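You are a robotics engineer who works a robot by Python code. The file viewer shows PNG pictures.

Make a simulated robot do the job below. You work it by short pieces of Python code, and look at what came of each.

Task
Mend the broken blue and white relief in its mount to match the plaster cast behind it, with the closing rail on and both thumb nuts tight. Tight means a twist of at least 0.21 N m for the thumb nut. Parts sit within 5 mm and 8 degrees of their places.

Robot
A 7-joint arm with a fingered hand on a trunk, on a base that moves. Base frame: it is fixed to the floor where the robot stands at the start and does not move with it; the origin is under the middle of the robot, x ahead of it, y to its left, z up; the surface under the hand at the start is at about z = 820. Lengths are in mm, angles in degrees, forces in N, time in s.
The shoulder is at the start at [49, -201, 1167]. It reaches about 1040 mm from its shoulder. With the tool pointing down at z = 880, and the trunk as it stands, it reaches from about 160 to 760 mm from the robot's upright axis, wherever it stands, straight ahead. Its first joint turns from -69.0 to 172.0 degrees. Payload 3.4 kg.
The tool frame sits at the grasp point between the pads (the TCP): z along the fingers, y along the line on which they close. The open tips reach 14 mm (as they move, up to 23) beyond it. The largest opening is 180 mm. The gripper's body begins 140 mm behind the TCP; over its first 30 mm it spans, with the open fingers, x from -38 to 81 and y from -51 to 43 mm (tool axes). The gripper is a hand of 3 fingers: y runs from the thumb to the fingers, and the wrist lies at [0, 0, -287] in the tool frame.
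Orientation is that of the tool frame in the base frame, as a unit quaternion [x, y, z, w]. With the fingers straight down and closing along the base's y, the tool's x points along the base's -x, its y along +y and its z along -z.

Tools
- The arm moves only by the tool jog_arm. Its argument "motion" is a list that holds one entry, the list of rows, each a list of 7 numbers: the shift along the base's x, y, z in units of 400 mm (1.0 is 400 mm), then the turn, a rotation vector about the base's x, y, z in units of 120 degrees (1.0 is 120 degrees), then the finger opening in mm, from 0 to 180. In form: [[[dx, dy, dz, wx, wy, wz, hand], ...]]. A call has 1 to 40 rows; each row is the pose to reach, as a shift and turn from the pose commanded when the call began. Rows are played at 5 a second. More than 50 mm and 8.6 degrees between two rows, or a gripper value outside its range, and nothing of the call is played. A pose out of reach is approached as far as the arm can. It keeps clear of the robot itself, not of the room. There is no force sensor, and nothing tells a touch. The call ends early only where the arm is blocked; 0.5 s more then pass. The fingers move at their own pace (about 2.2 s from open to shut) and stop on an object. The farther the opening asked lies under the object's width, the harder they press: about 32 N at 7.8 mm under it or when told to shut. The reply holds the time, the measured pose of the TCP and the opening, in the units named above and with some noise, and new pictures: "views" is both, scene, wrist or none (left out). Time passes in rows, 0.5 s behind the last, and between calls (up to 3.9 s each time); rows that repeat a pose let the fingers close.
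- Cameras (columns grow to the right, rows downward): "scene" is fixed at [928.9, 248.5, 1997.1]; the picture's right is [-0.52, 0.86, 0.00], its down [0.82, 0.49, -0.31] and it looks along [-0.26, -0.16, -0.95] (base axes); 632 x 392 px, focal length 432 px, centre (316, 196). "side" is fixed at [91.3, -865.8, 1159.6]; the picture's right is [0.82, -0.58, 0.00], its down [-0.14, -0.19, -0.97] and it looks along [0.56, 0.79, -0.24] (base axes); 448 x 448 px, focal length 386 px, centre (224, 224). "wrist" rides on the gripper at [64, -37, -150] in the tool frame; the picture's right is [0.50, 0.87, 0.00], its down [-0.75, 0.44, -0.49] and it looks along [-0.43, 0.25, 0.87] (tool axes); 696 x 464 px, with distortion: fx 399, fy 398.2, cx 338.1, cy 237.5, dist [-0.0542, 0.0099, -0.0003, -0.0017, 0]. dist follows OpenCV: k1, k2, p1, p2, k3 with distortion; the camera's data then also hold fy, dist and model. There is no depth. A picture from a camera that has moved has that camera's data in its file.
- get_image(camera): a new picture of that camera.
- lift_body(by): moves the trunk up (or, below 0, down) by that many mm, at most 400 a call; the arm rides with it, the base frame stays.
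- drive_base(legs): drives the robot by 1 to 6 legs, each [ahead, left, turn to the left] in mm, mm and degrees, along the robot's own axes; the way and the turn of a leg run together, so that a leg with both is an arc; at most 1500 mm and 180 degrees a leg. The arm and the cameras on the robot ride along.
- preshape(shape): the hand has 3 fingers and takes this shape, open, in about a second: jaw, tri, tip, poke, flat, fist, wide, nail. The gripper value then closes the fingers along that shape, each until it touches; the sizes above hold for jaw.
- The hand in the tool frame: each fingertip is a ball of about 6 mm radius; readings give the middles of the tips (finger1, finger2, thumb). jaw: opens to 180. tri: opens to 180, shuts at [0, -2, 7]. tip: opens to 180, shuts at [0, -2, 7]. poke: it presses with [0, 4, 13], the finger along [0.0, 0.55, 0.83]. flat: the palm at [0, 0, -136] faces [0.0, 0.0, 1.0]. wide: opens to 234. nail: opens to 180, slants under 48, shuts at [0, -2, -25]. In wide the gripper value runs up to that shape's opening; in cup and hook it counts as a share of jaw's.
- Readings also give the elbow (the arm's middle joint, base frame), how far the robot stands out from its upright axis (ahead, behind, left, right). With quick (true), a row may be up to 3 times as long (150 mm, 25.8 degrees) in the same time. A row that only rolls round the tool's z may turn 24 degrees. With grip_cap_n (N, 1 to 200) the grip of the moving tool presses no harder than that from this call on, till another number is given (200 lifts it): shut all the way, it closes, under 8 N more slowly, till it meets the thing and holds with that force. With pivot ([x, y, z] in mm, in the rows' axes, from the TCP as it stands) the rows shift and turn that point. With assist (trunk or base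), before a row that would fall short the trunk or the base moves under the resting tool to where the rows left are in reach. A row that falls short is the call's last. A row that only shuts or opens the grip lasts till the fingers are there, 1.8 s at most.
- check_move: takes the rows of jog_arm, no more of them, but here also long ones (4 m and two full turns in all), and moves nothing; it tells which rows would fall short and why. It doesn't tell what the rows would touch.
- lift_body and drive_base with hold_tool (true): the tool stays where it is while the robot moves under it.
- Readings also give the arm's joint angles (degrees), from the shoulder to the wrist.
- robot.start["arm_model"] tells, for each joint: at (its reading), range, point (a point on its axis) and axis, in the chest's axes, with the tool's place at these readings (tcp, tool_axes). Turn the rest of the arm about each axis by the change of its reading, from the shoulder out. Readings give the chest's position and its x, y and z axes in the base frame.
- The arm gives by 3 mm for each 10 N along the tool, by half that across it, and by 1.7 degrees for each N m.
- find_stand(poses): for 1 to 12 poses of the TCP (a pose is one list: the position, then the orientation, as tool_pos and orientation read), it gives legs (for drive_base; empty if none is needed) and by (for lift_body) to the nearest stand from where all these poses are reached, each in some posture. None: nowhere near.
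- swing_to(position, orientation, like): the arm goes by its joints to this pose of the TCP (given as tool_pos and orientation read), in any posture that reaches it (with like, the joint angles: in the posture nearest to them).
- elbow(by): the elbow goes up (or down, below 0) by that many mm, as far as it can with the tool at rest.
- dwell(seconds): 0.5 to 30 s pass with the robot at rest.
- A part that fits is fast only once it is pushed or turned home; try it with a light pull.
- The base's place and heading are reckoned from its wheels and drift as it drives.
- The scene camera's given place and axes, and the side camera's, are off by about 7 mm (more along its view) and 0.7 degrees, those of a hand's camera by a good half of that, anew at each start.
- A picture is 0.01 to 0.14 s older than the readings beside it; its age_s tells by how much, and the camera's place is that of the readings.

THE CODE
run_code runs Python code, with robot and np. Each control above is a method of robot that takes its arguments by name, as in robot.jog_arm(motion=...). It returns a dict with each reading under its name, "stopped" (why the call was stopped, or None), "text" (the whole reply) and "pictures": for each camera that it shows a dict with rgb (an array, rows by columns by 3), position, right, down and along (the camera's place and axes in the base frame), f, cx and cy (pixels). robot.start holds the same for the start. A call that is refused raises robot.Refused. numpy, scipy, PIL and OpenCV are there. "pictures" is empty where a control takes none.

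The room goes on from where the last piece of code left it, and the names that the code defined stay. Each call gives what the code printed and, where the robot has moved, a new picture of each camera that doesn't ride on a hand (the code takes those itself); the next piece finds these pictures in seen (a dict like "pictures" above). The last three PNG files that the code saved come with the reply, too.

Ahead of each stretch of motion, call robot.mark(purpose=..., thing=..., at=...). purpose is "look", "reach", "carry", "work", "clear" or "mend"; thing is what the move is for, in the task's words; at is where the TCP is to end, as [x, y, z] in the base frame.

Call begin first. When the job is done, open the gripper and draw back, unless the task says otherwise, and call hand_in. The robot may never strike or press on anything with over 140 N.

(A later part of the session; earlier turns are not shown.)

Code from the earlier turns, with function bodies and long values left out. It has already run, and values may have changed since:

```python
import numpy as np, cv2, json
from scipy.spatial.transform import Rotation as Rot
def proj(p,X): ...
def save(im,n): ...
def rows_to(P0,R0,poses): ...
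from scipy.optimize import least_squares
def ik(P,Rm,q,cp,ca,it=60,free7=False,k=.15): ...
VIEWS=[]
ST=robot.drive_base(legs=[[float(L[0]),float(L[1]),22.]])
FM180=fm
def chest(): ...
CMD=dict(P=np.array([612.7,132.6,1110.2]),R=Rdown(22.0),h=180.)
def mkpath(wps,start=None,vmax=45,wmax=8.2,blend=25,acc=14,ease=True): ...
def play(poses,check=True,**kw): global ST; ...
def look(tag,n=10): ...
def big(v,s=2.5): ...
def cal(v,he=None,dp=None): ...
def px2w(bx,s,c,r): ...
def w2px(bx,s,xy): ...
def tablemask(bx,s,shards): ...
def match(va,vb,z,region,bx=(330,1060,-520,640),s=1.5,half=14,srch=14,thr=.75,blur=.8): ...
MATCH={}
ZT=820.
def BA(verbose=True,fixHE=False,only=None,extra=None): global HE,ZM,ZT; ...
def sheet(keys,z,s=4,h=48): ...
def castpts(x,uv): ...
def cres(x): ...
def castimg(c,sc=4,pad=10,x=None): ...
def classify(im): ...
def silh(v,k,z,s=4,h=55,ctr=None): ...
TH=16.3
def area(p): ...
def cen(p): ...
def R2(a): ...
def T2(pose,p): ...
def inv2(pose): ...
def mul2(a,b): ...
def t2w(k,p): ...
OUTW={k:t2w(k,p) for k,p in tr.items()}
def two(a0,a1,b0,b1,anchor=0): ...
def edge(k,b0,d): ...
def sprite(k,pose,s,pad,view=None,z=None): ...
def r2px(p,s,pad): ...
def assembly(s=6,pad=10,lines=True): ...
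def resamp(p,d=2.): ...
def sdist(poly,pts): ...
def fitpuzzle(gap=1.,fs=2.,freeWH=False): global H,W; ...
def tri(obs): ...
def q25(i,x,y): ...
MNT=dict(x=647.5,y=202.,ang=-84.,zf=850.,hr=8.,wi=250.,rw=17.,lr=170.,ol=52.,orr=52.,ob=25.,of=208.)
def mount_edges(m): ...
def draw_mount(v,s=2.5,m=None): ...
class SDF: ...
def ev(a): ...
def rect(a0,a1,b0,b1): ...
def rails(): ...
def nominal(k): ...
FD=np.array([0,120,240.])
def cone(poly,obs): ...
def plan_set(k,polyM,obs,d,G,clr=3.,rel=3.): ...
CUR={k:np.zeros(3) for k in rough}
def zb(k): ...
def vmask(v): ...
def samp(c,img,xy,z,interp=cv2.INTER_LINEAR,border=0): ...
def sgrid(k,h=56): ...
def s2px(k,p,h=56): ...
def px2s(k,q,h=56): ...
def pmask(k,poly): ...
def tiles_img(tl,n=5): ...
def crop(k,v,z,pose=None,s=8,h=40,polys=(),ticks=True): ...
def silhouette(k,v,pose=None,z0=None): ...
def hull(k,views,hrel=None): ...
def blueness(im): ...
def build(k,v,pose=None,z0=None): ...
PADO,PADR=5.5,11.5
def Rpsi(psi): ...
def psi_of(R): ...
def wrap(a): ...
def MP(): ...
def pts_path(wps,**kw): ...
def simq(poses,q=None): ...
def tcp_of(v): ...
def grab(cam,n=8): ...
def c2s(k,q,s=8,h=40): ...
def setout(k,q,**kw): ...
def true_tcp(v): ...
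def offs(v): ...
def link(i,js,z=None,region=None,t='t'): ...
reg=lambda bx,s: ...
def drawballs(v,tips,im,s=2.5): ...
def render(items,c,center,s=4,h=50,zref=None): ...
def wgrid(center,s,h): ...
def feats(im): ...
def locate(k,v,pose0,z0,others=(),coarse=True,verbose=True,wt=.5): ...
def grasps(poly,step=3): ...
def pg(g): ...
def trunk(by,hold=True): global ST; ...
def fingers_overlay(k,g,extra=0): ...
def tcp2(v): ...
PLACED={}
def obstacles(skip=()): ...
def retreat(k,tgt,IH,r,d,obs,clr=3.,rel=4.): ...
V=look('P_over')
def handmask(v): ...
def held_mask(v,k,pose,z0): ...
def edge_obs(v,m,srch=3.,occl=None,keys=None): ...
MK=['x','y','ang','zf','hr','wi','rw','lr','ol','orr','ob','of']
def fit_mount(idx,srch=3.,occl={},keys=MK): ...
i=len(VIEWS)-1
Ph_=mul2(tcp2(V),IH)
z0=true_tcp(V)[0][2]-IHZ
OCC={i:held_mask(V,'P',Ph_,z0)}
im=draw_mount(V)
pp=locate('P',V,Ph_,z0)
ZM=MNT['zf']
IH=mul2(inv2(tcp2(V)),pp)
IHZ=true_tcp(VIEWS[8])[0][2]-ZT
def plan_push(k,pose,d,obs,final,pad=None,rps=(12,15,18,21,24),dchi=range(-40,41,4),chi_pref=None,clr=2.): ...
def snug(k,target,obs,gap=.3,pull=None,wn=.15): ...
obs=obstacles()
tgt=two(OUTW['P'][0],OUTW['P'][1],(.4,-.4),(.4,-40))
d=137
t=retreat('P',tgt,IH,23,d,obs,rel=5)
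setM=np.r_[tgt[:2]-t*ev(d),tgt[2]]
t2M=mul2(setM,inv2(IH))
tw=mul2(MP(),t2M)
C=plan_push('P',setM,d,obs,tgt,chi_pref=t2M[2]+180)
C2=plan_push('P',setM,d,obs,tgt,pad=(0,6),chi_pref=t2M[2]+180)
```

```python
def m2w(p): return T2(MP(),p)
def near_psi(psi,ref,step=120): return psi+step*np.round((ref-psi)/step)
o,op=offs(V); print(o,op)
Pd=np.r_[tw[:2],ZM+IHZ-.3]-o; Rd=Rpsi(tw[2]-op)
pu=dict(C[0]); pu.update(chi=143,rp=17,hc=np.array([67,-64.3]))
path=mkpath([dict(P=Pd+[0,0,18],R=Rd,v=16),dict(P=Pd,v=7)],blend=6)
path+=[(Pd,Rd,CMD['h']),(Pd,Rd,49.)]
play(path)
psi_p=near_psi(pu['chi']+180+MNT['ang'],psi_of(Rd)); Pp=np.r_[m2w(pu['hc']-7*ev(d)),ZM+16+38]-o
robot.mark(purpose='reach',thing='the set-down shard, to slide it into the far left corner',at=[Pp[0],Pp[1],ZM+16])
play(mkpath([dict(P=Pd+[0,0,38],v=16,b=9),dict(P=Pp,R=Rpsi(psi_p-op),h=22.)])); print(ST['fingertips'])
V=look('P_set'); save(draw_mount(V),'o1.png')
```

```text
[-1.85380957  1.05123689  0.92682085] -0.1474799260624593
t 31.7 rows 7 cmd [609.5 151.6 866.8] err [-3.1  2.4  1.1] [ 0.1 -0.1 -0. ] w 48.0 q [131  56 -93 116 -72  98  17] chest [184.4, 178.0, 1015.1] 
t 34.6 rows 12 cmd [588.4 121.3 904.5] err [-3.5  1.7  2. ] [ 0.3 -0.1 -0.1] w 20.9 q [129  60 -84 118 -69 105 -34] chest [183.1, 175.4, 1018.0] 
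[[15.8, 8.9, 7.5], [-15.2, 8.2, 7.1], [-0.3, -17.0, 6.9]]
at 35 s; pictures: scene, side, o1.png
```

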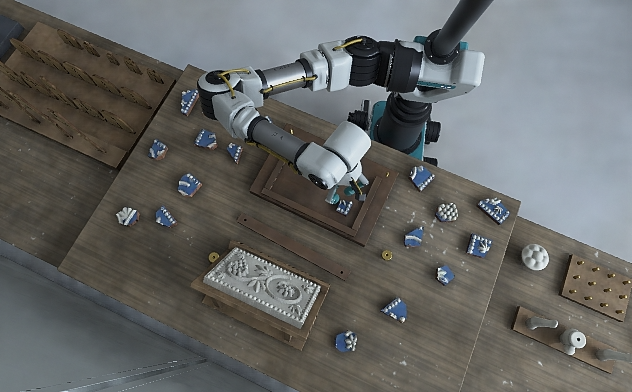

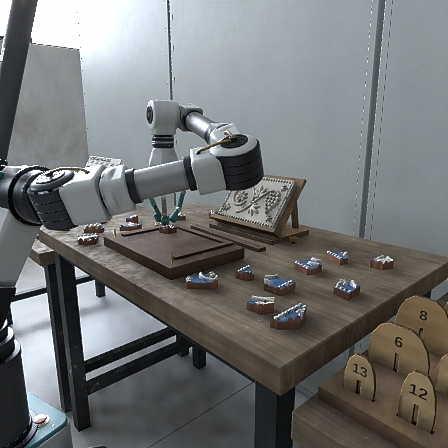

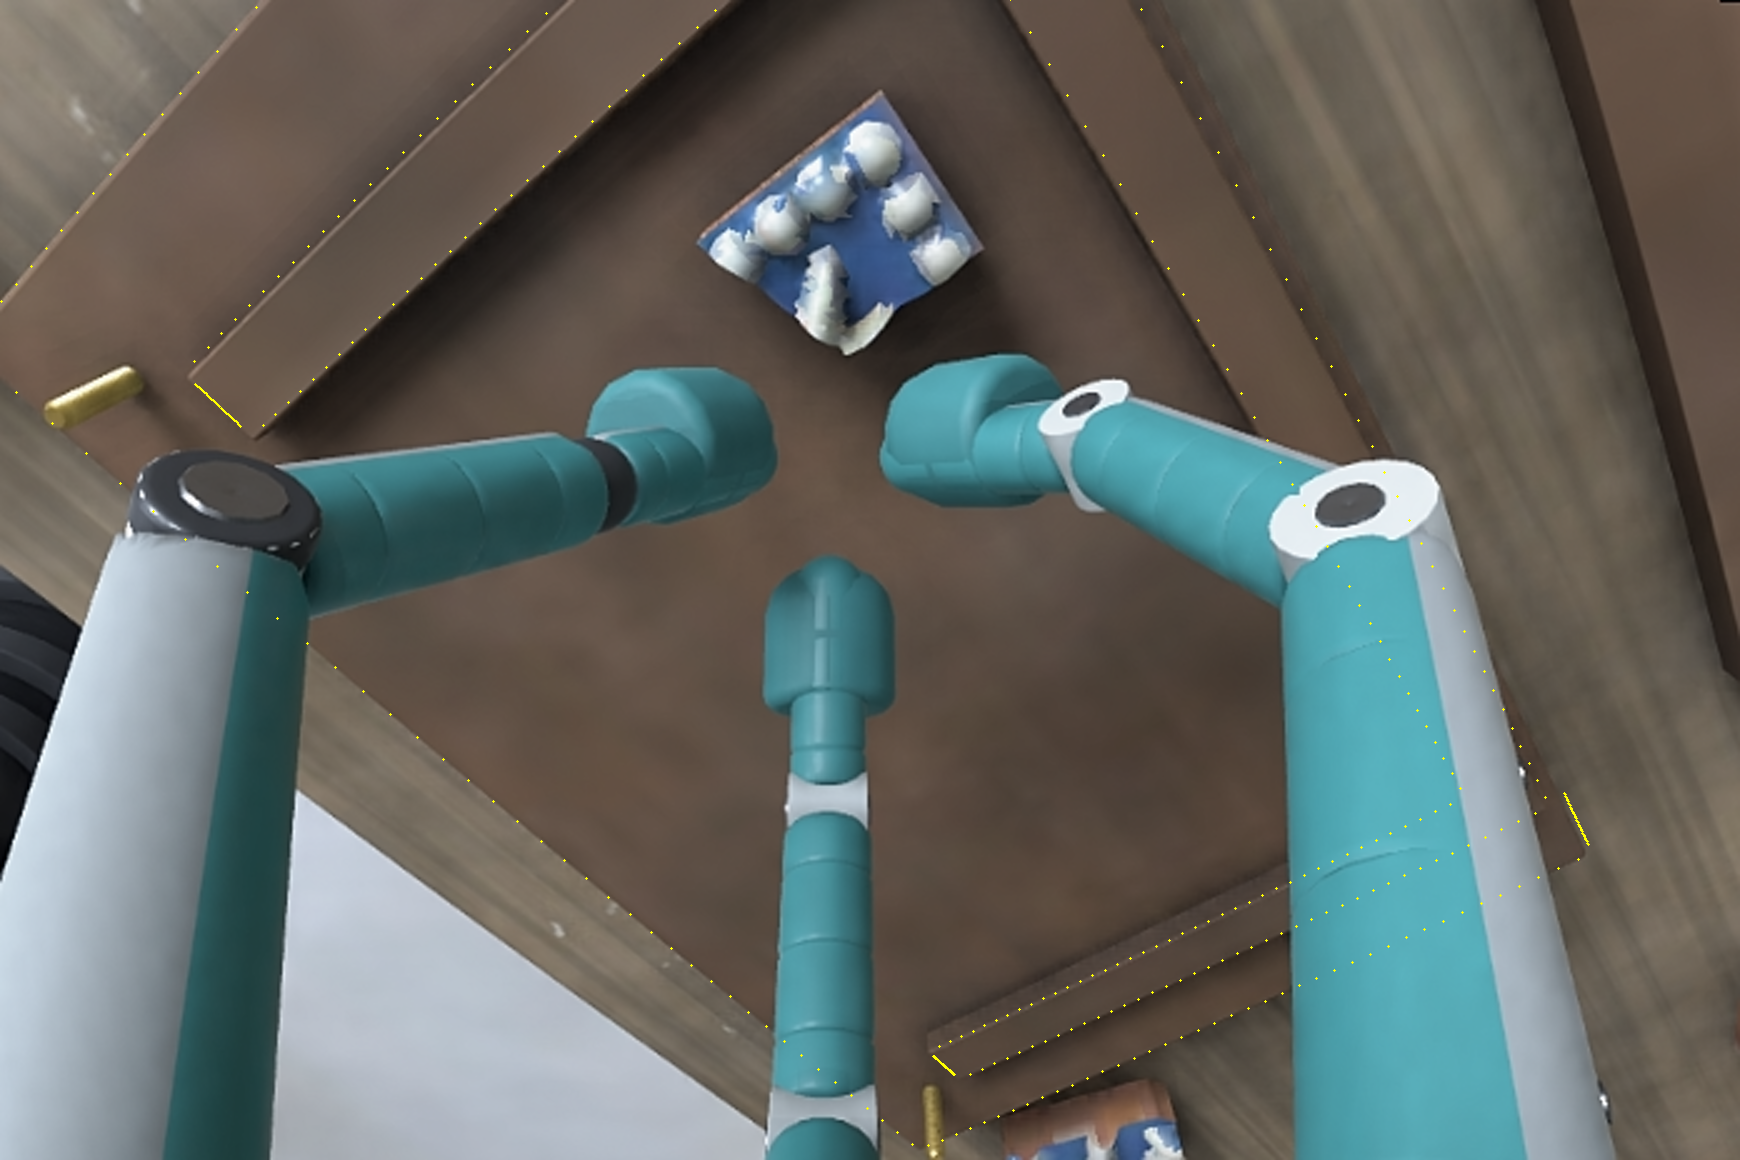

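```python
def placed_mask(v,items):
    m=np.zeros((464,696),np.uint8)
    for k,pose,z0 in items:
        o=T2(pose,OUTW[k]); pts=np.vstack([np.c_[o,np.full(len(o),z)] for z in(z0,z0+TH+6)]); c=cal(v); d=pts-c['position']
        if (d@c['along']<.5*np.linalg.norm(d,axis=1)).any(): continue
        cv2.fillConvexPoly(m,cv2.convexHull(proj(c,pts).astype(np.int32)),1)
    return cv2.dilate(m,np.ones((7,7)))
def placed_items(skip=()): return [(j,mul2(MP(),p),ZM) for j,p in PLACED.items() if j not in skip]
def register(v,items=(),verbose=True):
    sig=np.array([.9,.9,.8,.12,.12,.12]); v['dp']=np.zeros(6); E=mount_edges(MNT)
    for sr in(5,3,2):
        O=edge_obs(v,MNT,sr,placed_mask(v,placed_items()+list(items)))
        if len(O)<4: print('register: too few edges',len(O)); return
        X=np.array([E[a][0]+f*(E[a][1]-E[a][0]) for a,f,_,_ in O]); U=np.array([o[2] for o in O]); Nn=np.array([o[3] for o in O])
        def res(x):
            e=((proj(cal(v,dp=x),X)-U)*Nn).sum(1)/.6; return np.r_[np.sign(e)*np.sqrt(2*np.log1p(e*e/2)),x/sig]
        s=least_squares(res,v['dp']); v['dp']=s.x
    if verbose: print('reg n',len(O),sorted(set(o[0] for o in O)),'med',(np.median(np.abs(s.fun[:-6]))*.6).round(2),'dp',s.x.round(2),'offs',offs(v)[0].round(2),np.round(offs(v)[1],2))
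def w2m(pose): return mul2(inv2(MP()),pose)
def mview(v,box=(-20,271,-215,25),s=5,z=None,polys=()):
    a=box[0]+(np.arange(int((box[1]-box[0])*s))+.5)/s; b=box[3]-(np.arange(int((box[3]-box[2])*s))+.5)/s; A,B=np.meshgrid(a,b); Gw=m2w(np.stack([A,B],-1)); c=cal(v); z=ZM+TH if z is None else z
    im=samp(c,v['rgb'],Gw,z,cv2.INTER_CUBIC); d=np.dstack([Gw,np.full(A.shape,z)])-c['position']; im[d@c['along']<.55*np.linalg.norm(d,axis=-1)]=0; im=im.clip(0,255).astype(np.uint8).copy()
    for p,col in polys:
        q=np.stack([(p[:,0]-box[0])*s-.5,(box[3]-p[:,1])*s-.5],-1); cv2.polylines(im,[(q*16).round().astype(np.int32)],True,col,1,cv2.LINE_AA,shift=4)
    return im
def diff(k,a,b): c0=cen(OUTW[k]); return np.r_[T2(a,c0)-T2(b,c0),wrap(a[2]-b[2])].round(2)
register(V,[('P',mul2(MP(),setM),ZM)])
now=w2m(locate('P',V,mul2(MP(),setM),ZM)); print('vs plan',diff('P',now,setM),'to go',diff('P',tgt,now))
dv=diff('P',tgt,now); d=np.degrees(np.arctan2(dv[1],dv[0]))
for pad in(None,(0,6)):
    C=plan_push('P',now,d,obs,tgt,pad=pad,rps=(17,),dchi=[143-d]); print(d,pg(C[0]))
```

```text
reg n 97 ['Bin', 'Bout', 'Lin', 'Lout', 'OB2', 'OF', 'OL', 'OR', 'Rend', 'Rin', 'Rout'] med 0.16 dp [ 0.9   0.5   0.99  0.11  0.02 -0.03] offs [-1.8   1.7   2.73] -0.15
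P located: centre [608.67 154.51] ang -336.07 moved [-0.26 -0.  ] -0.97 rms 0.102 seen 1.0
vs plan [-0.02 -0.26 -0.97] to go [-26.67  25.15   0.97]
136.680135486596 {'hc': [67.2, -65.0], 'chi': 143.0, 'rp': 17, 'worst': 7.2, 'inc': 40.1, 'bend': 8.199999809265137, 'lat': [12.3, -12.7], 'cl': 5.599999904632568, 'cost': 4.5}
136.680135486596 {'hc': [62.5, -61.3], 'chi': 143.0, 'rp': 17, 'worst': 14.1, 'inc': 43.3, 'bend': 8.5, 'lat': [11.3, -11.1], 'cl': 1.899999976158142, 'cost': 26.5}
at 35 s; pictures: none, as the robot has not moved
```

```python
pu=plan_push('P',now,d,obs,tgt,rps=(17,),dchi=[143-d])[0]
o,op=offs(V); o=(o+np.array([-2.4,1.8,1.6]))/2
h0=np.r_[pu['hc'],pu['chi']+180]; h1=mul2(mul2(tgt,inv2(now)),h0)
def hw(hM,z,o,op,ref=None):
    w=mul2(MP(),hM); return dict(P=np.r_[w[:2],z]-o,R=Rpsi(near_psi(w[2],psi_of(CMD['R']) if ref is None else ref)-op))
ZP=ZM+15.8
back=np.r_[-6*ev(d),0]
robot.mark(purpose='work',thing='slide the shard into the far left corner of the mount',at=[*m2w(h1[:2]),ZP])
play(mkpath([dict(hw(h0+back,ZP+14,o,op),v=14,b=5),dict(hw(h0+back,ZP,o,op),v=8,b=3),dict(hw(h1,ZP,o,op),v=7)])); print(ST['fingertips'])
V=look('P_push'); register(V,[('P',mul2(MP(),tgt),ZM)])
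now2=w2m(locate('P',V,mul2(MP(),np.r_[tgt[:2]-3*ev(d),tgt[2]]),ZM)); print('to go',diff('P',tgt,now2)); print('hand',w2m(tcp2(V)).round(2),h1.round(2))
save(draw_mount(V),'o1.png')
```

```text
t 37.3 rows 11 cmd [615.3 154.4 865.1] err [-2.9 -0.3  1.6] [-0.1  0.1 -0.2] w 21.3 q [128  56 -89 115 -73 101 -36] chest [186.6, 179.3, 1010.2] 
[[15.8, 8.9, 7.5], [-14.8, 9.7, 6.6], [-0.3, -17.0, 6.9]]
reg n 43 ['Bin', 'Bout', 'Lin', 'Lout', 'OF', 'OL', 'Rin'] med 0.04 dp [ 1.16  0.14 -0.21  0.02  0.01  0.  ] offs [-0.59  1.75  2.5 ] -0.1
P located: centre [627.81 178.42] ang -336.74 moved [-1.63 -2.57] -1.64 rms 0.096 seen 0.76
to go [-4.6   3.92  1.64]
hand [ 41.03 -37.94 -35.97] [ 40.89 -39.45 323.97]
at 37 s; pictures: scene, side, o1.png
```

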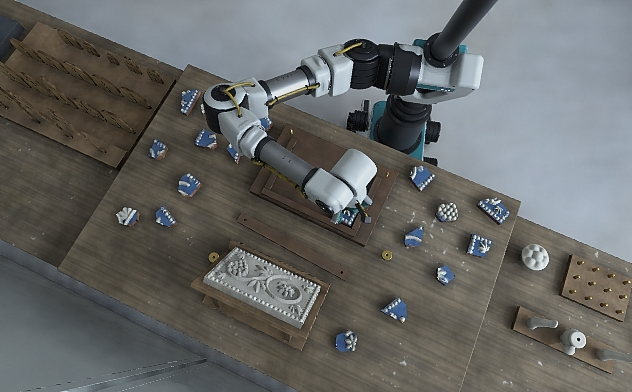

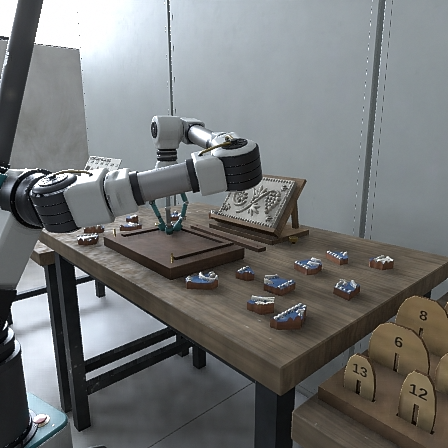

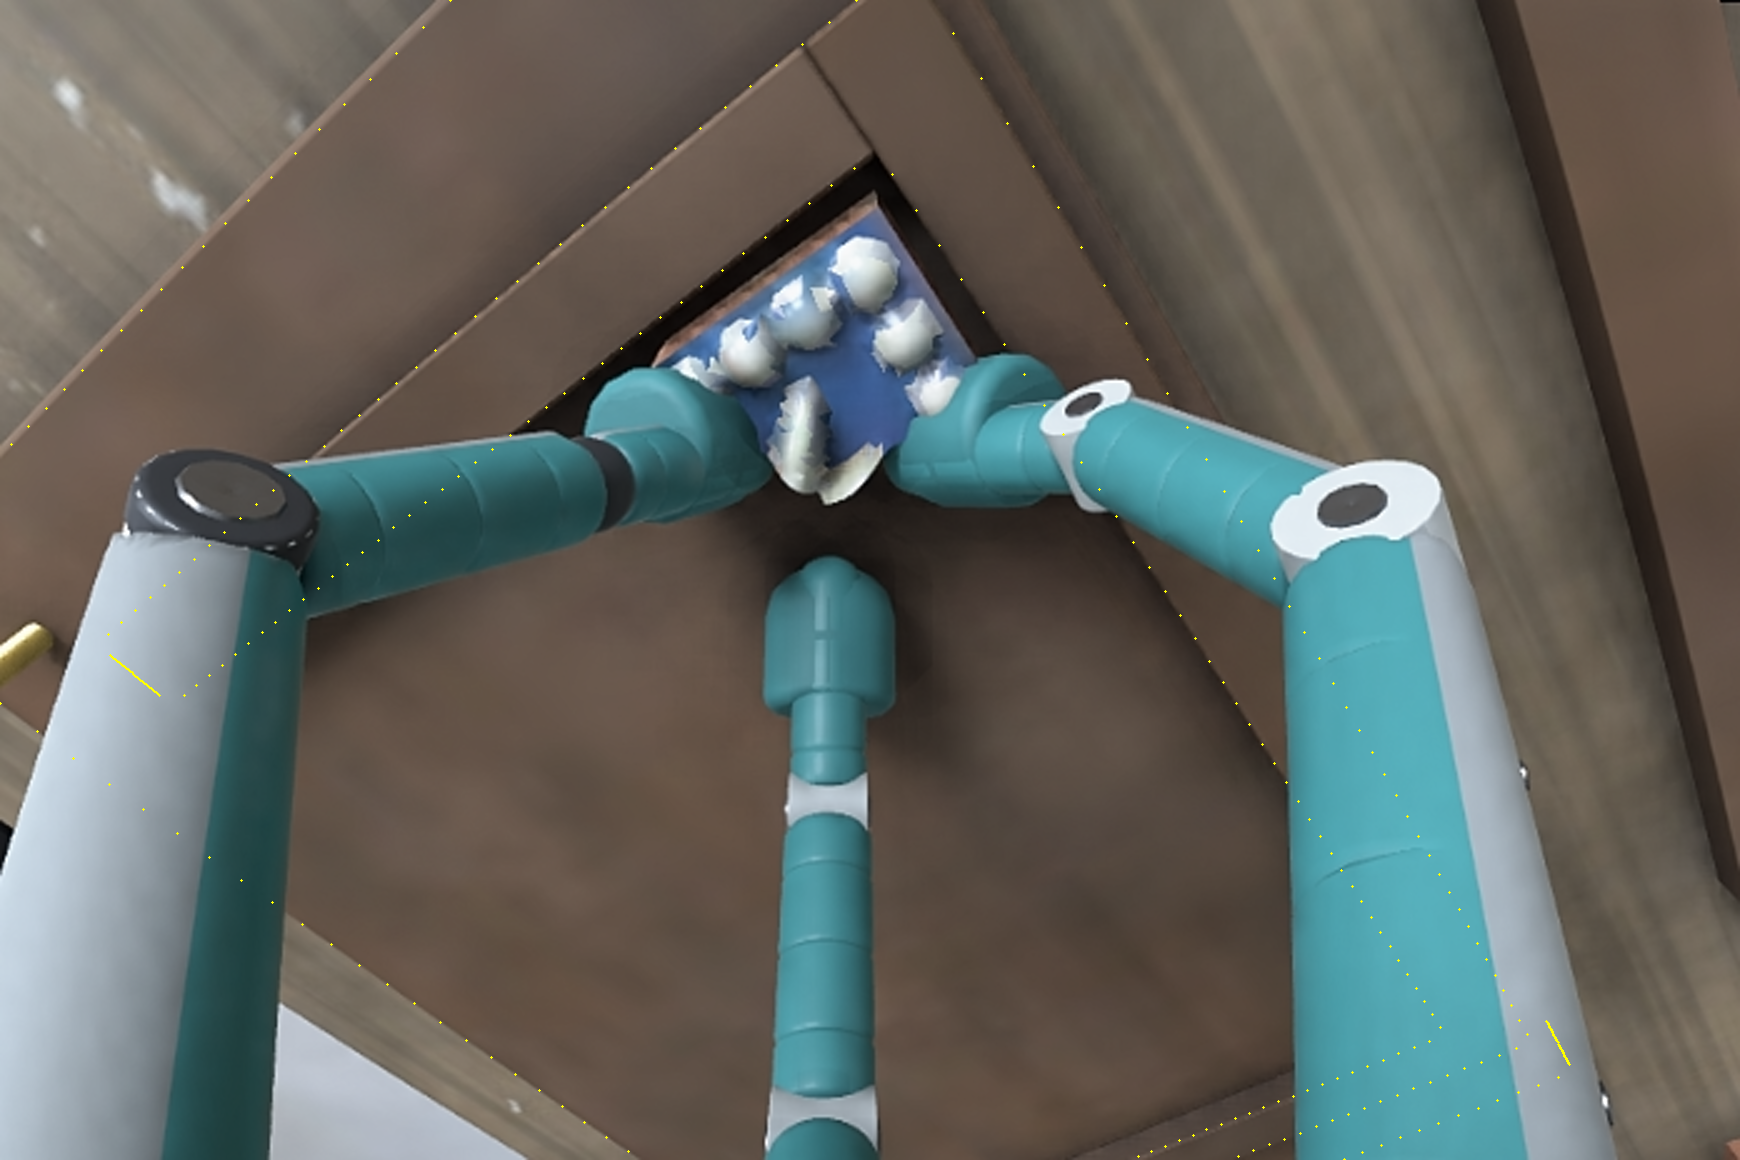

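```python
PADO,PADR=0.,6.5; PUSHPAD=(0,5.5)
def nudge(k,v,now,tgt,over=0.,vv=5):
    hM=w2m(tcp2(v)); dv=diff(k,tgt,now); e=dv[:2]/np.linalg.norm(dv[:2]); h1=mul2(mul2(tgt,inv2(now)),hM)+np.r_[over*e,0]; w0,w1=mul2(MP(),hM),mul2(MP(),h1)
    return mkpath([dict(P=CMD['P']+np.r_[w1[:2]-w0[:2],0],R=Rot.from_euler('z',wrap(w1[2]-w0[2]),degrees=True)*CMD['R'],v=vv)])
play(nudge('P',V,now2,tgt,.4))
V=look('P_push2'); register(V,[('P',mul2(MP(),tgt),ZM)])
now2=w2m(locate('P',V,mul2(MP(),tgt),ZM,coarse=False)); print('to go',diff('P',tgt,now2)); print('hand',w2m(tcp2(V)).round(2))
save(mview(V,(-20,80,-80,20),9,polys=[(T2(now2,OUTW['P']),(255,255,0))]),'o1.png')
```

```text
t 38.0 rows 2 cmd [619.7 159.3 865.1] err [-2.7  0.3  0.8] [-0.2  0.2 -0.4] w 21.3 q [128  55 -89 114 -74 101 -38] chest [186.6, 179.3, 1010.2] 
reg n 43 ['Bin', 'Bout', 'Lout', 'OF', 'OL', 'Rin'] med 0.09 dp [ 0.59  0.5  -0.01  0.04 -0.01  0.02] offs [-0.7   1.14  2.16] -0.38
P located: centre [631.21 182.85] ang -335.41 moved [-0.08 -0.5 ] -0.31 rms 0.095 seen 0.76
to go [-0.49  0.13  0.31]
hand [ 37.15 -33.33 -34.61]
at 38 s; pictures: scene, side, o1.png
```

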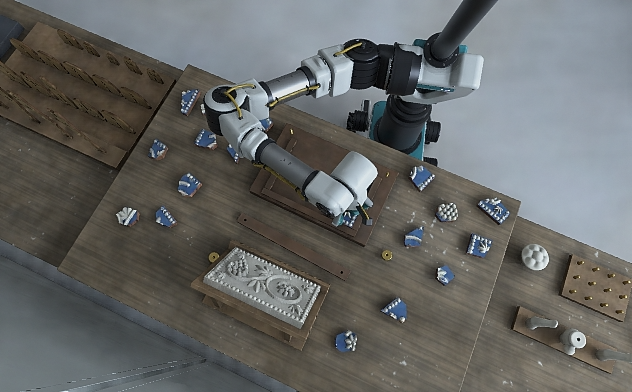

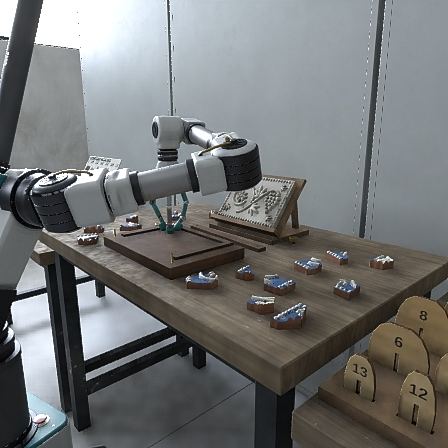

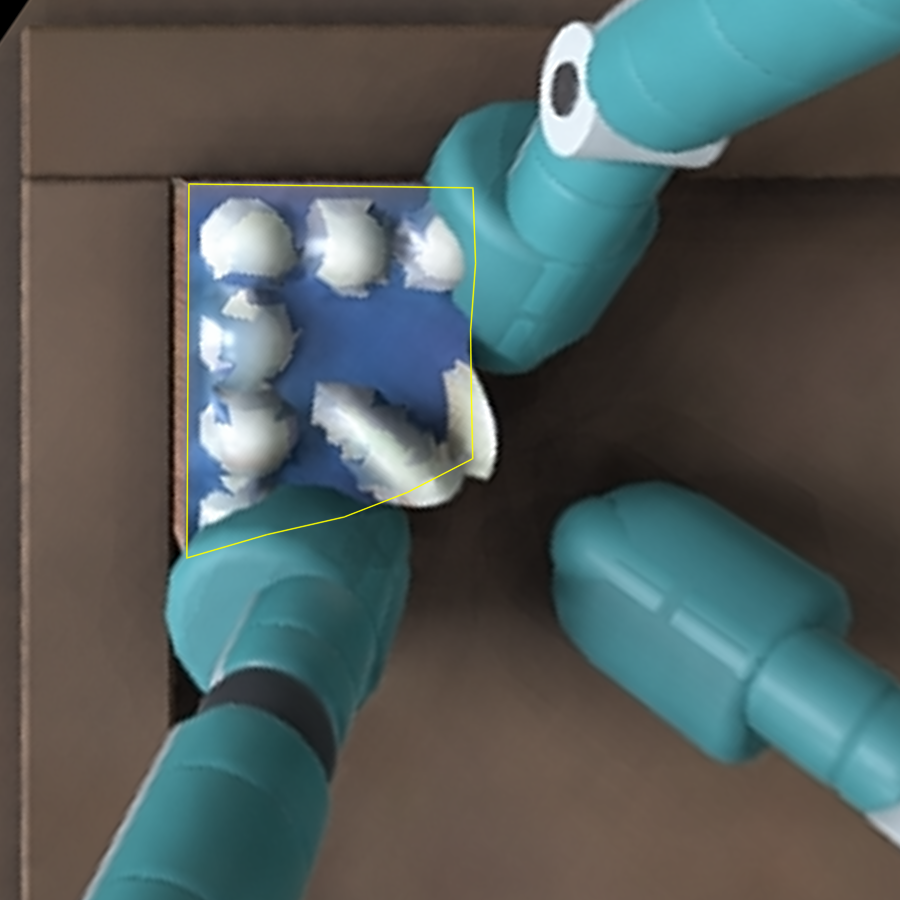

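```python
PLACED['P']=now2
def chk(poses):
    r=robot.check_move(motion=[rows_to(CMD['P'],CMD['R'],poses)]); return r.get('would fall short','ok')
for k in 'LJEDNFCRI':
    c=cen(OUTW[k]); rot=wrap(mul2(MP(),nominal(k))[2]); best_=[]
    q,e=ik(np.r_[c,ZT+80],Rpsi(180).as_matrix(),ST['joint angles'],*chest(),free7=True); psi0=180+q[6]
    print(k,'rot',rot.round(),'psi for j7=0',psi0.round(),q.round(),round(e,1),chk([(CMD['P']+[0,0,45],CMD['R'],60),(np.r_[c,ZT+80],Rpsi(psi0),60),(np.r_[c,ZT+15],Rpsi(psi0),60)])[:150])
```

```text
L rot -72.0 psi for j7=0 231.0 [139.  -7. -92.  83. -61.  88.  51.] 0.0 ok
J rot -72.0 psi for j7=0 240.0 [138.  24. -87. 121. -60.  88.  60.] 0.0 ok
E rot -102.0 psi for j7=0 137.0 [ 64. 123. -39. 107. -65.  93. -43.] 0.0 row 2, 3 (row 2: joint 6 at its end (1 is at the shoulder); short by 137.0 mm and 39.0 degrees; another posture of the arm reaches the last pose; with
D rot 85.0 psi for j7=0 121.0 [ 64. 126. -47.  95. -65.  91. -59.] 0.0 row 2, 3 (row 2: joint 1, 6 at its end (1 is at the shoulder); short by 225.0 mm and 58.0 degrees; another posture of the arm reaches the last pose; w
N rot 176.0 psi for j7=0 212.0 [137.  24. -98.  95. -65.  91.  32.] 0.0 ok
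F rot -81.0 psi for j7=0 104.0 [  95.   94.  -44.   61. -106.  115.  -76.] 31.6 row 2, 3 (row 2: joint 1, 6 at its end (1 is at the shoulder); short by 300.0 mm and 71.0 degrees; another posture of the arm reaches the last pose; w
C rot -60.0 psi for j7=0 140.0 [ 80. 133. -48. 124. -63.  95. -40.] 0.0 row 2, 3 (row 2: joint 6 at its end (1 is at the shoulder); short by 149.0 mm and 42.0 degrees; another posture of the arm reaches the last pose; with
R rot -11.0 psi for j7=0 148.0 [125.   4. -99.  10. -79. 103. -32.] 0.0 ok
I rot 138.0 psi for j7=0 84.0 [ 133.   53.  -22.    2. -164.  105.  -96.] 148.0 row 2, 3 (row 2: joint 4 at its end (1 is at the shoulder); short by 31.0 mm and 8.0 degrees; another posture of the arm reaches the last pose; with a
at 38 s; pictures: scene, side
```

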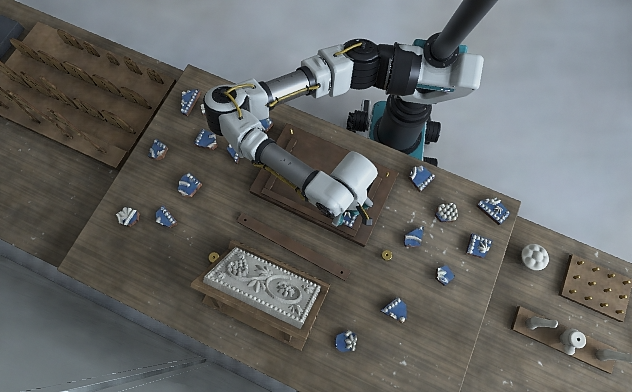

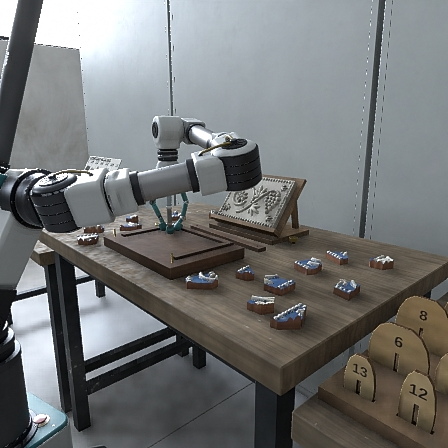

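```python
e=np.r_[ev(d+MNT['ang']),0]
robot.mark(purpose='clear',thing='shard in the far left corner',at=(CMD['P']-4*e+[0,0,50]).tolist())
play(mkpath([dict(P=CMD['P']-4*e,v=8,b=2),dict(P=CMD['P']-6*e+[0,0,52],v=25)]))
trunk(195)
def plan_all(k,tgt,obs,G=None,ds=None,top=6,show=True):
    """choose grasp + slide direction"""
    pm=T2(tgt,OUTW[k]); dd,sc=cone(pm,obs); okd=dd[sc>0]; dc=dd[sc.argmax()]; half=min(dc-okd.min(),okd.max()-dc)
    G=grasps(OUTW[k],2) if G is None else G; res=[]
    for g in G[:14]:
        IHg=inv2(np.r_[g['c'],g['psi']])
        for d in (dc+np.array([-.4,-.2,0,.2,.4])*half if ds is None else ds):
            t=retreat(k,tgt,IHg,g['r'],d,obs,rel=4.5); res.append((g['cost']+.4*t+8*abs(d-dc)/half,t,d,g))
    res.sort(key=lambda a:a[0])
    if show:
        print(k,'cone',okd.min(),okd.max(),'centre',dc)
        seen_=set()
        for c_,t,d,g in res:
            if g['psi'] in seen_: continue
            seen_.add(g['psi']); print('  ',round(c_,1),'t',t,'d',round(d),pg(g))
            if len(seen_)>=top: break
    return res
def j7(P,psi):
    q,e=ik(np.array(P,float),Rpsi(psi).as_matrix(),[90,50,-70,95,-70,85,0],*chest(),free7=True); q,e=ik(np.array(P,float),Rpsi(psi).as_matrix(),q,*chest(),free7=True); return wrap(q[6])
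def choose_psi(k,g,tgt,d):
    """unwrapped pick yaw, set yaw with least turning and wrist roll inside its range"""
    cw=T2(CUR[k],g['c']); tw=mul2(MP(),tgt); cs=T2(tw,g['c']); cur=psi_of(CMD['R'])
    z_pick=180+j7([*cw,ZT+40],180); z_set=180+j7([*cs,ZM+30],180); z_now=180+j7(CMD['P'],180); cur=near_psi(cur,z_now,360); rot=tw[2]-CUR[k][2]; out=[]
    for n in range(-6,7):
        pp=g['psi']+CUR[k][2]+120*n
        if abs(pp-z_pick)>140: continue
        for m in range(-4,5):
            ps=pp+rot+360*m
            if abs(ps-z_set)>125: continue
            face=abs(ps-(d+MNT['ang']+180))
            out.append((max(abs(pp-cur),70)+max(abs(ps-pp),70)+.5*max(0,face-60)+.1*abs(ps-z_set),round(pp,1),round(ps,1),round(cur,1)))
    out.sort(); print('yaw options',[tuple(np.round(o_,0)) for o_ in out[:3]],'j7=0 at',round(z_pick),round(z_set)); return out[0][1:]
k='L'; obs=obstacles()
save(np.hstack([crop(k,VIEWS[2],ZT+TH,h=55,polys=[(OUTW[k],(255,255,0))]),crop(k,VIEWS[2],ZT,h=55,polys=[(OUTW[k],(255,255,0))])]),'o1.png')
res=plan_all(k,nominal(k),obs); _,t,d,g=res[0]; print(choose_psi(k,g,nominal(k),d))
```

```text
t 39.3 rows 4 cmd [616.  154.6 917.1] err [-2.7 -0.1  0.4] [-0.2  0.2 -0.4] w 21.3 q [130  54 -86 111 -70 106 -39] chest [182.5, 177.0, 1018.0] 
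trunk t 43.0 None err [-1.7  0.   0.6] q [ 102   51 -102  104  -86   84  -46] chest [109.5, 146.2, 1212.2] pitch 3.5 [-316.0, 227.0] elbow [547.4, -189.9, 1248.3]
L cone -1.0 92.0 centre 46.0
   42.4 t 25.5 d 46 {'psi': 6.0, 'c': [380.6, 517.7], 'r': 34.8, 'ang': 27.3, 'worst': 28.4, 'bend': 3.6, 'off': 4.8, 'cost': 32.2}
   43.0 t 25.5 d 46 {'psi': 4.0, 'c': [380.5, 518.7], 'r': 34.8, 'ang': 27.2, 'worst': 29.9, 'bend': 3.1, 'off': 4.8, 'cost': 32.8}
   43.9 t 25.5 d 46 {'psi': 2.0, 'c': [380.4, 519.7], 'r': 34.8, 'ang': 28.8, 'worst': 30.1, 'bend': 1.4, 'off': 5.0, 'cost': 33.7}
   44.1 t 25.5 d 46 {'psi': 8.0, 'c': [380.8, 516.8], 'r': 34.9, 'ang': 29.3, 'worst': 29.5, 'bend': 3.6, 'off': 4.9, 'cost': 33.9}
   45.5 t 25.5 d 46 {'psi': 0.0, 'c': [380.2, 520.5], 'r': 34.8, 'ang': 30.8, 'worst': 30.8, 'bend': 1.4, 'off': 5.4, 'cost': 35.3}
   46.2 t 25.5 d 46 {'psi': 10.0, 'c': [381.0, 515.8], 'r': 35.1, 'ang': 31.3, 'worst': 31.3, 'bend': 2.7, 'off': 5.3, 'cost': 36.0}
yaw options [(np.float64(142.0), np.float64(246.0), np.float64(174.0), np.float64(241.0)), (np.float64(212.0), np.float64(126.0), np.float64(54.0), np.float64(241.0)), (np.float64(255.0), np.float64(366.0), np.float64(294.0), np.float64(241.0))] j7=0 at 227 173
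(np.float64(246.0), np.float64(174.4), np.float64(241.0))
at 43 s; pictures: scene, side, o1.png
```

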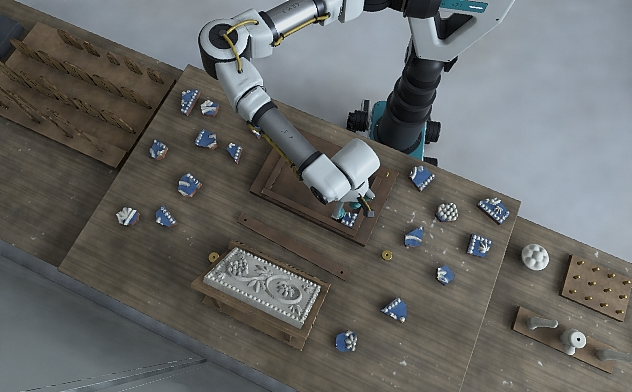

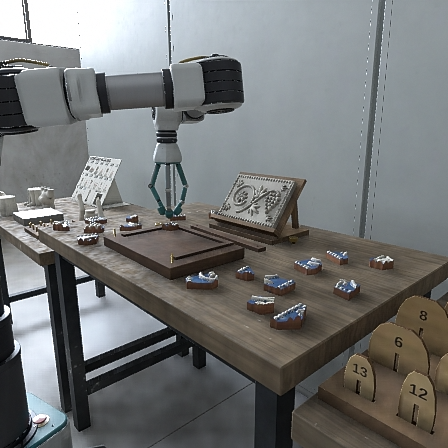

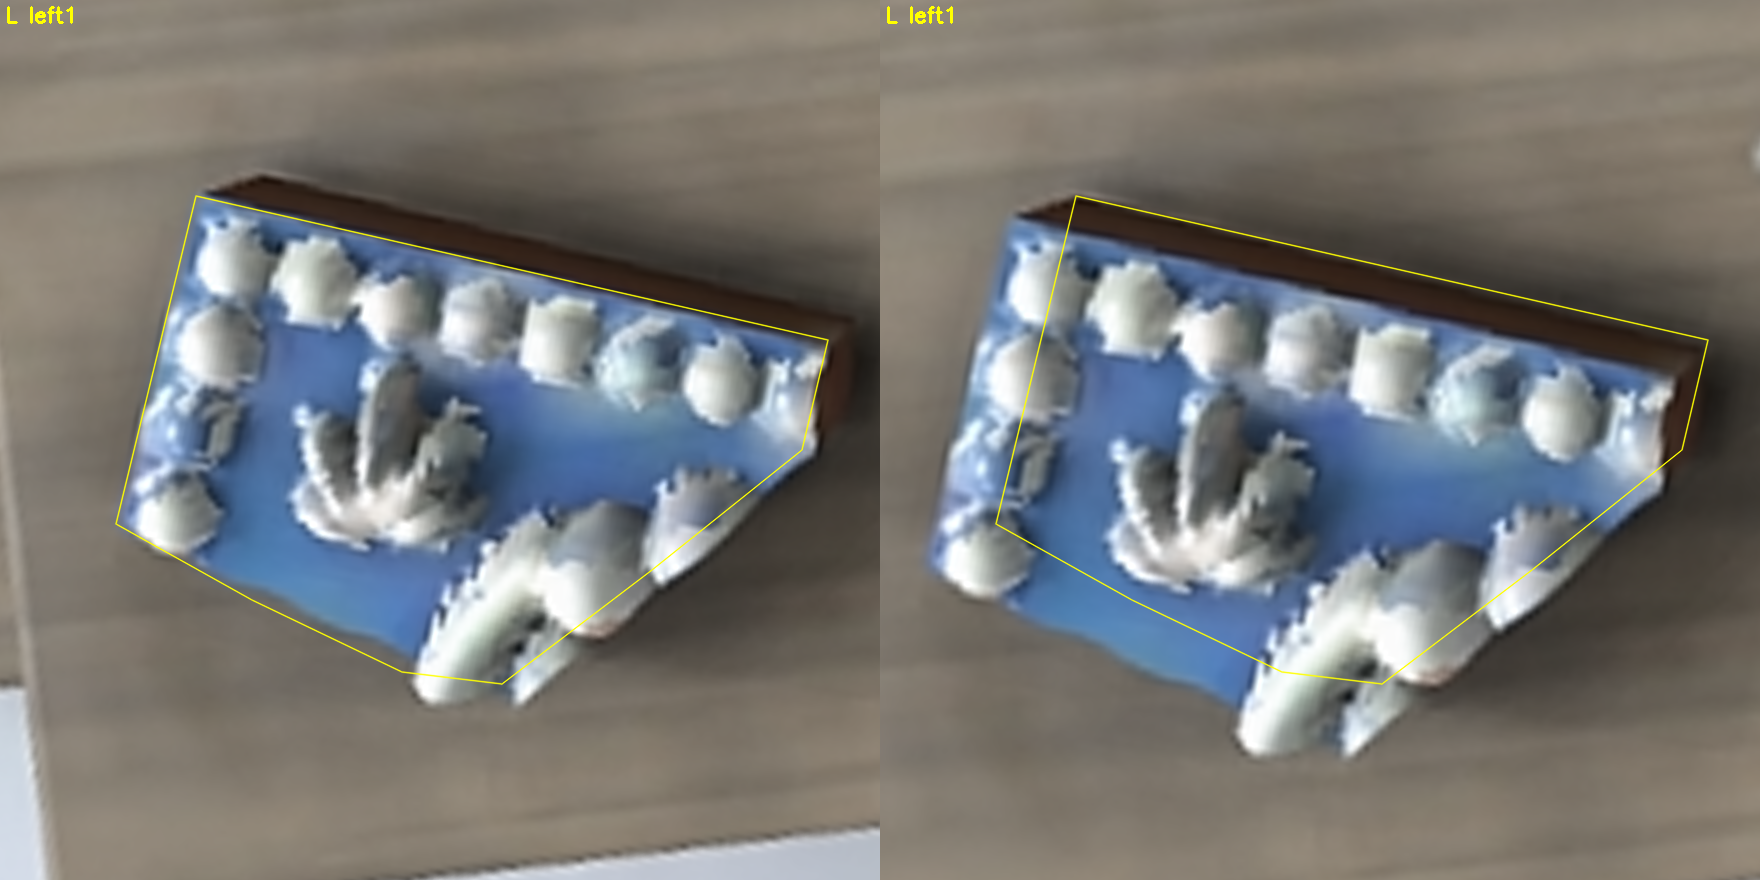

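```python
OFF=np.array([-1.8,1.2,1.5])
DONE=set('P')
def travel(P1,psi0,psi1,h,rise=None,zc=914.,h_early=.6,v=42):
    """waypoints from CMD to hover point; yaw unwrapped psi0->psi1"""
    P0=CMD['P'].copy(); w=[]; P1=np.array(P1,float)
    if rise is not None: w+=rise; P0=np.array(rise[-1]['P'],float)
    n=max(2,int(np.ceil(abs(psi1-psi0)/100))); h0=CMD['h']
    fr=np.linspace(0,1,n+1)[1:] if n>2 else np.array([.6,1.])
    for f in fr:
        P=P0+f*(P1-P0)
        if f<1: P[2]=max(P[2],zc)
        w.append(dict(P=P,R=Rpsi(psi0+f*(psi1-psi0)),h=h0+(h-h0)*min(1,f/h_early),v=v,b=60))
    return w
def finger_room(k,g,extra):
    f=T2(CUR[k],g['c']+(g['r']+extra)*ev(g['psi']+FD)); m=MNT
    polys=[T2(CUR[j],OUTW[j]) for j in OUTW if j!=k and j not in DONE]+[m2w(rect(-m['ol'],m['wi']+m['orr'],-m['of'],m['ob']))]
    return min(sdist(p,f).min() for p in polys)-6, sdist(T2(CUR[k],OUTW[k]),f).min()-6
def goto_hover(k,g,pp,cur,name,extra=13,rise=None,zh=80):
    global V
    cw=T2(CUR[k],g['c']); print('room',np.round(finger_room(k,g,extra),1))
    robot.mark(purpose='reach',thing=name,at=[*cw,ZT+16.5])
    play(mkpath(travel(np.r_[cw,ZT+zh]-OFF,cur,pp,2*(g['r']+extra-6),rise=rise)))
    print('tips r',np.linalg.norm(np.array(ST['fingertips'])[:,:2],axis=1).round(1))
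    V=look(k+'_hover'); return V
def table_link(v_idx,js):
    link(v_idx,js); n=sum(len(MATCH[(j,v_idx,'t')]) for j in js)
    if n>=5: BA(verbose=False,only=[v_idx],fixHE=True)
    print('table matches',n,'dp',VIEWS[v_idx].get('dp',np.zeros(6)).round(2),'offs',offs(VIEWS[v_idx])[0].round(2))
def show_outline(k,views,h=50,s=8):
    tl=[]
    for v in views:
        for z in (ZT+TH,ZT): tl.append(crop(k,v,z,h=h,s=s,polys=[(OUTW[k],(255,255,0))]))
    return tiles_img(tl,2)
pp,ps,cur=choose_psi(k,g,nominal(k),d)
V=goto_hover(k,g,pp,cur,'relief shard for the far right corner'); table_link(len(VIEWS)-1,(2,4))
locate(k,V,CUR[k],ZT); save(show_outline(k,[V],h=55),'o1.png')
```

```text
yaw options [(np.float64(142.0), np.float64(246.0), np.float64(174.0), np.float64(241.0)), (np.float64(212.0), np.float64(126.0), np.float64(54.0), np.float64(241.0)), (np.float64(255.0), np.float64(366.0), np.float64(294.0), np.float64(241.0))] j7=0 at 227 173
room [42.3 11.5]
t 46.2 rows 13 cmd [382.4 516.5 900. ] err [-2.2  0.2  2.3] [-0. -0.  0.] w 83.1 q [ 99  -8 -98  79 -83  82 -18] chest [109.4, 151.3, 1204.7] 
tips r [47.5 48.4 47.7]
table matches 42 dp [ 0.48 -0.28  0.58 -0.06 -0.03 -0.  ] offs [-0.88  0.29  2.86]
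L located: centre [385.44 518.49] ang -0.21 moved [ 0.15 -0.32] -0.21 rms 0.168 seen 1.0
at 46 s; pictures: scene, side, o1.png
```

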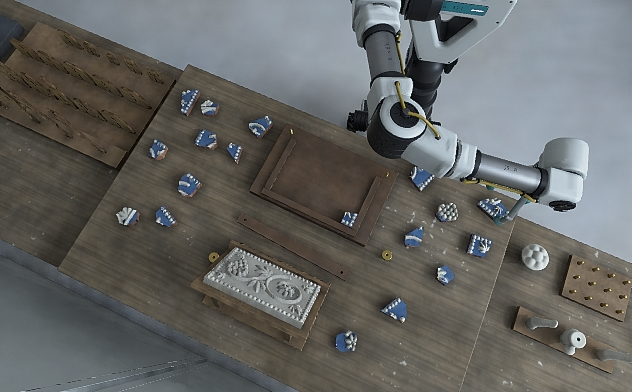

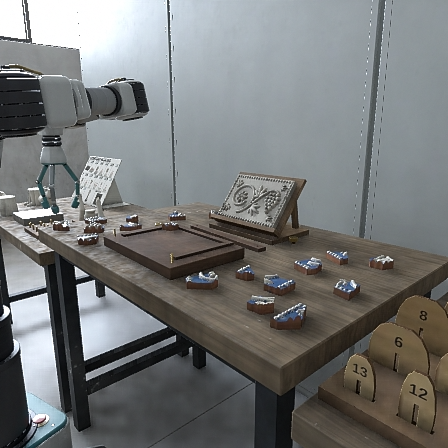

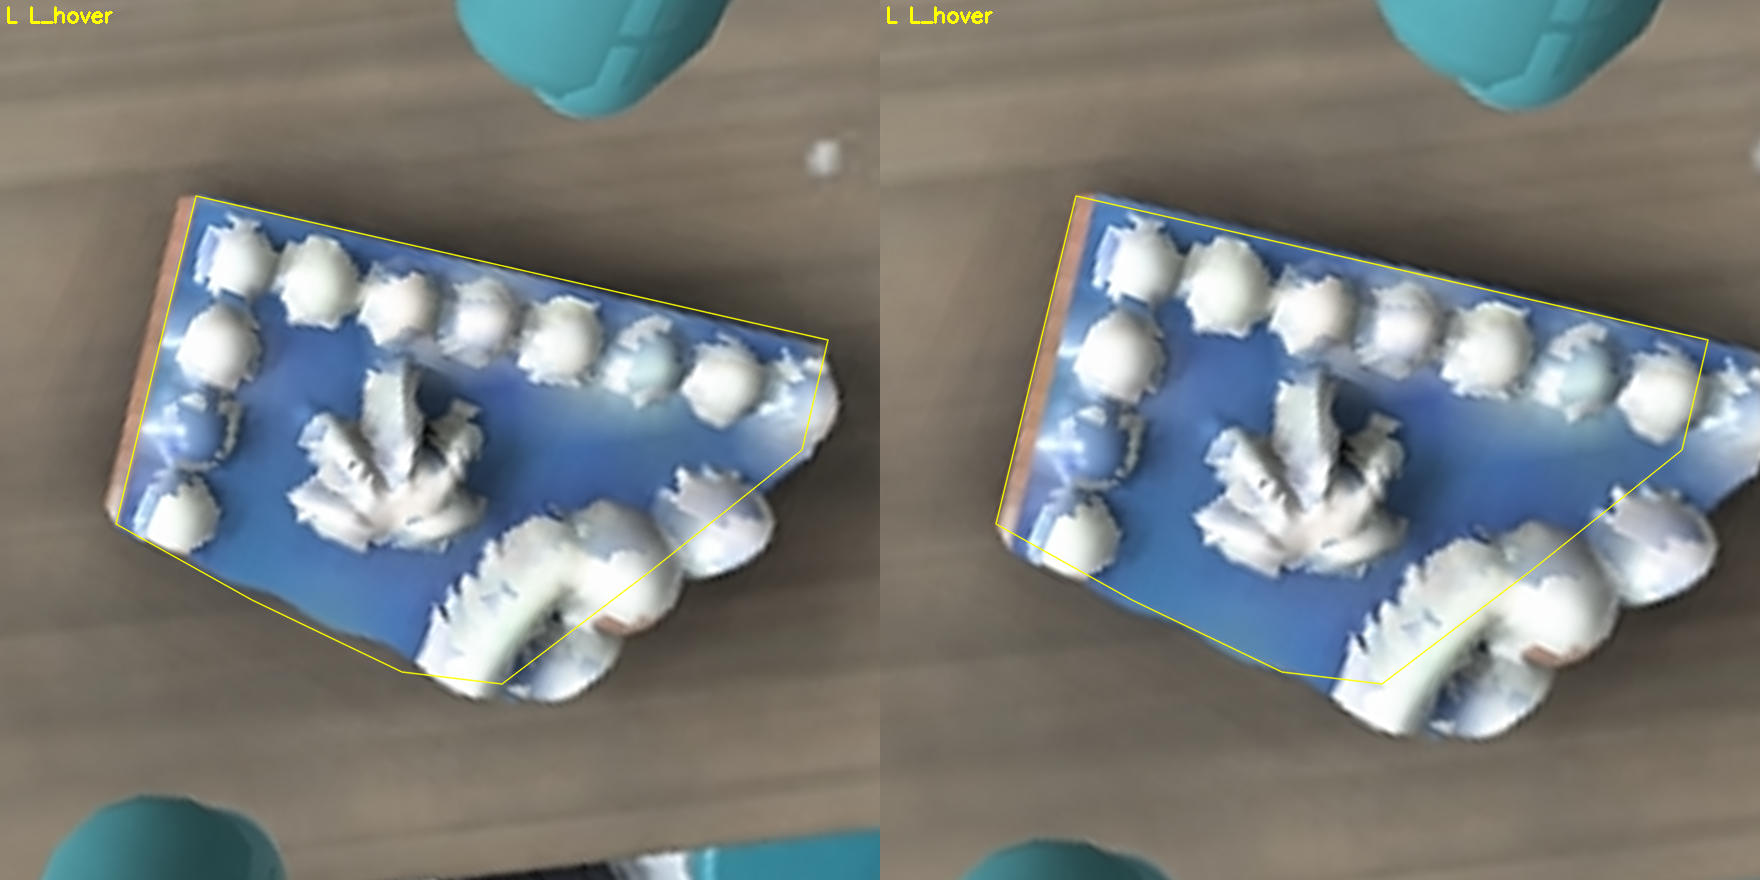

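```python
setout('L',[(196,197),(116,526),(165,548),(210,571),(255,591),(300,608),(345,632),(385,644),(420,664),(470,686),(518,704),(575,656),(612,627),(660,584),(700,549),(750,505),(776,485),(806,458),(813,415),(826,345)],h=55)
build('L',V)
def regrasp(k,g,span=9):
    G=[x for x in grasps(OUTW[k],1) if abs((x['psi']-g['psi']+60)%120-60)<=span]; g2=dict(G[0]); g2['psi']=near_psi(g2['psi'],g['psi']); print('grasp',pg(g2)); return g2
def pick(k,g,v,cap=7):
    global V,IH,IHZ
    o,op=offs(v); cw=T2(CUR[k],g['c']); psi=near_psi(g['psi']+CUR[k][2],psi_of(CMD['R']))
    Pg=np.r_[cw,ZT+16.6]-o; Rg=Rpsi(psi-op); h=CMD['h']
    path=mkpath([dict(P=Pg+[0,0,36],R=Rg,v=18),dict(P=Pg,v=10)],blend=10)
    play(path+[(Pg,Rg,h),(Pg,Rg,2*(g['r']-6)-11)],grip_cap_n=cap)
    print('tips',ST['fingertips'],'expected w',round(2*(g['r']-6),1))
    V=look(k+'_grip'); V['dp']=v.get('dp',np.zeros(6))*0
    P,R=true_tcp(V); IHZ=16.6+(P-np.r_[cw,ZT+16.6])[2]
    pp=locate(k,V,CUR[k],ZT,coarse=True); IH=mul2(inv2(tcp2(V)),pp); print('grip height',round(IHZ,1),'tcp-plan',(P[:2]-cw).round(1)); return V
g=regrasp(k,g); V=pick(k,g,V); save(big(V,2),'o1.png')
```

```text
grasp {'psi': 10.0, 'c': [380.5, 512.7], 'r': 34.3, 'ang': 28.7, 'worst': 29.3, 'bend': 7.1, 'off': 6.8, 'cost': 35.5}
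t 49.1 rows 8 cmd [381.3 512.4 835.3] err [-2.   0.9 -0.1] [ 0.1  0.  -0.1] w 53.8 q [  94   -8 -102   78  -88   78  -22] chest [109.5, 151.5, 1204.7] 
tips [[28.5, 16.3, 7.4], [-27.8, 16.0, 6.5], [0.1, -32.3, 7.4]] expected w 56.7
L located: centre [384.3  518.72] ang 0.9 moved [-0.46  0.77] 0.9 rms 0.115 seen 0.93
grip height 15.8 tcp-plan [-0.2  0.7]
at 49 s; pictures: scene, side, o1.png
```

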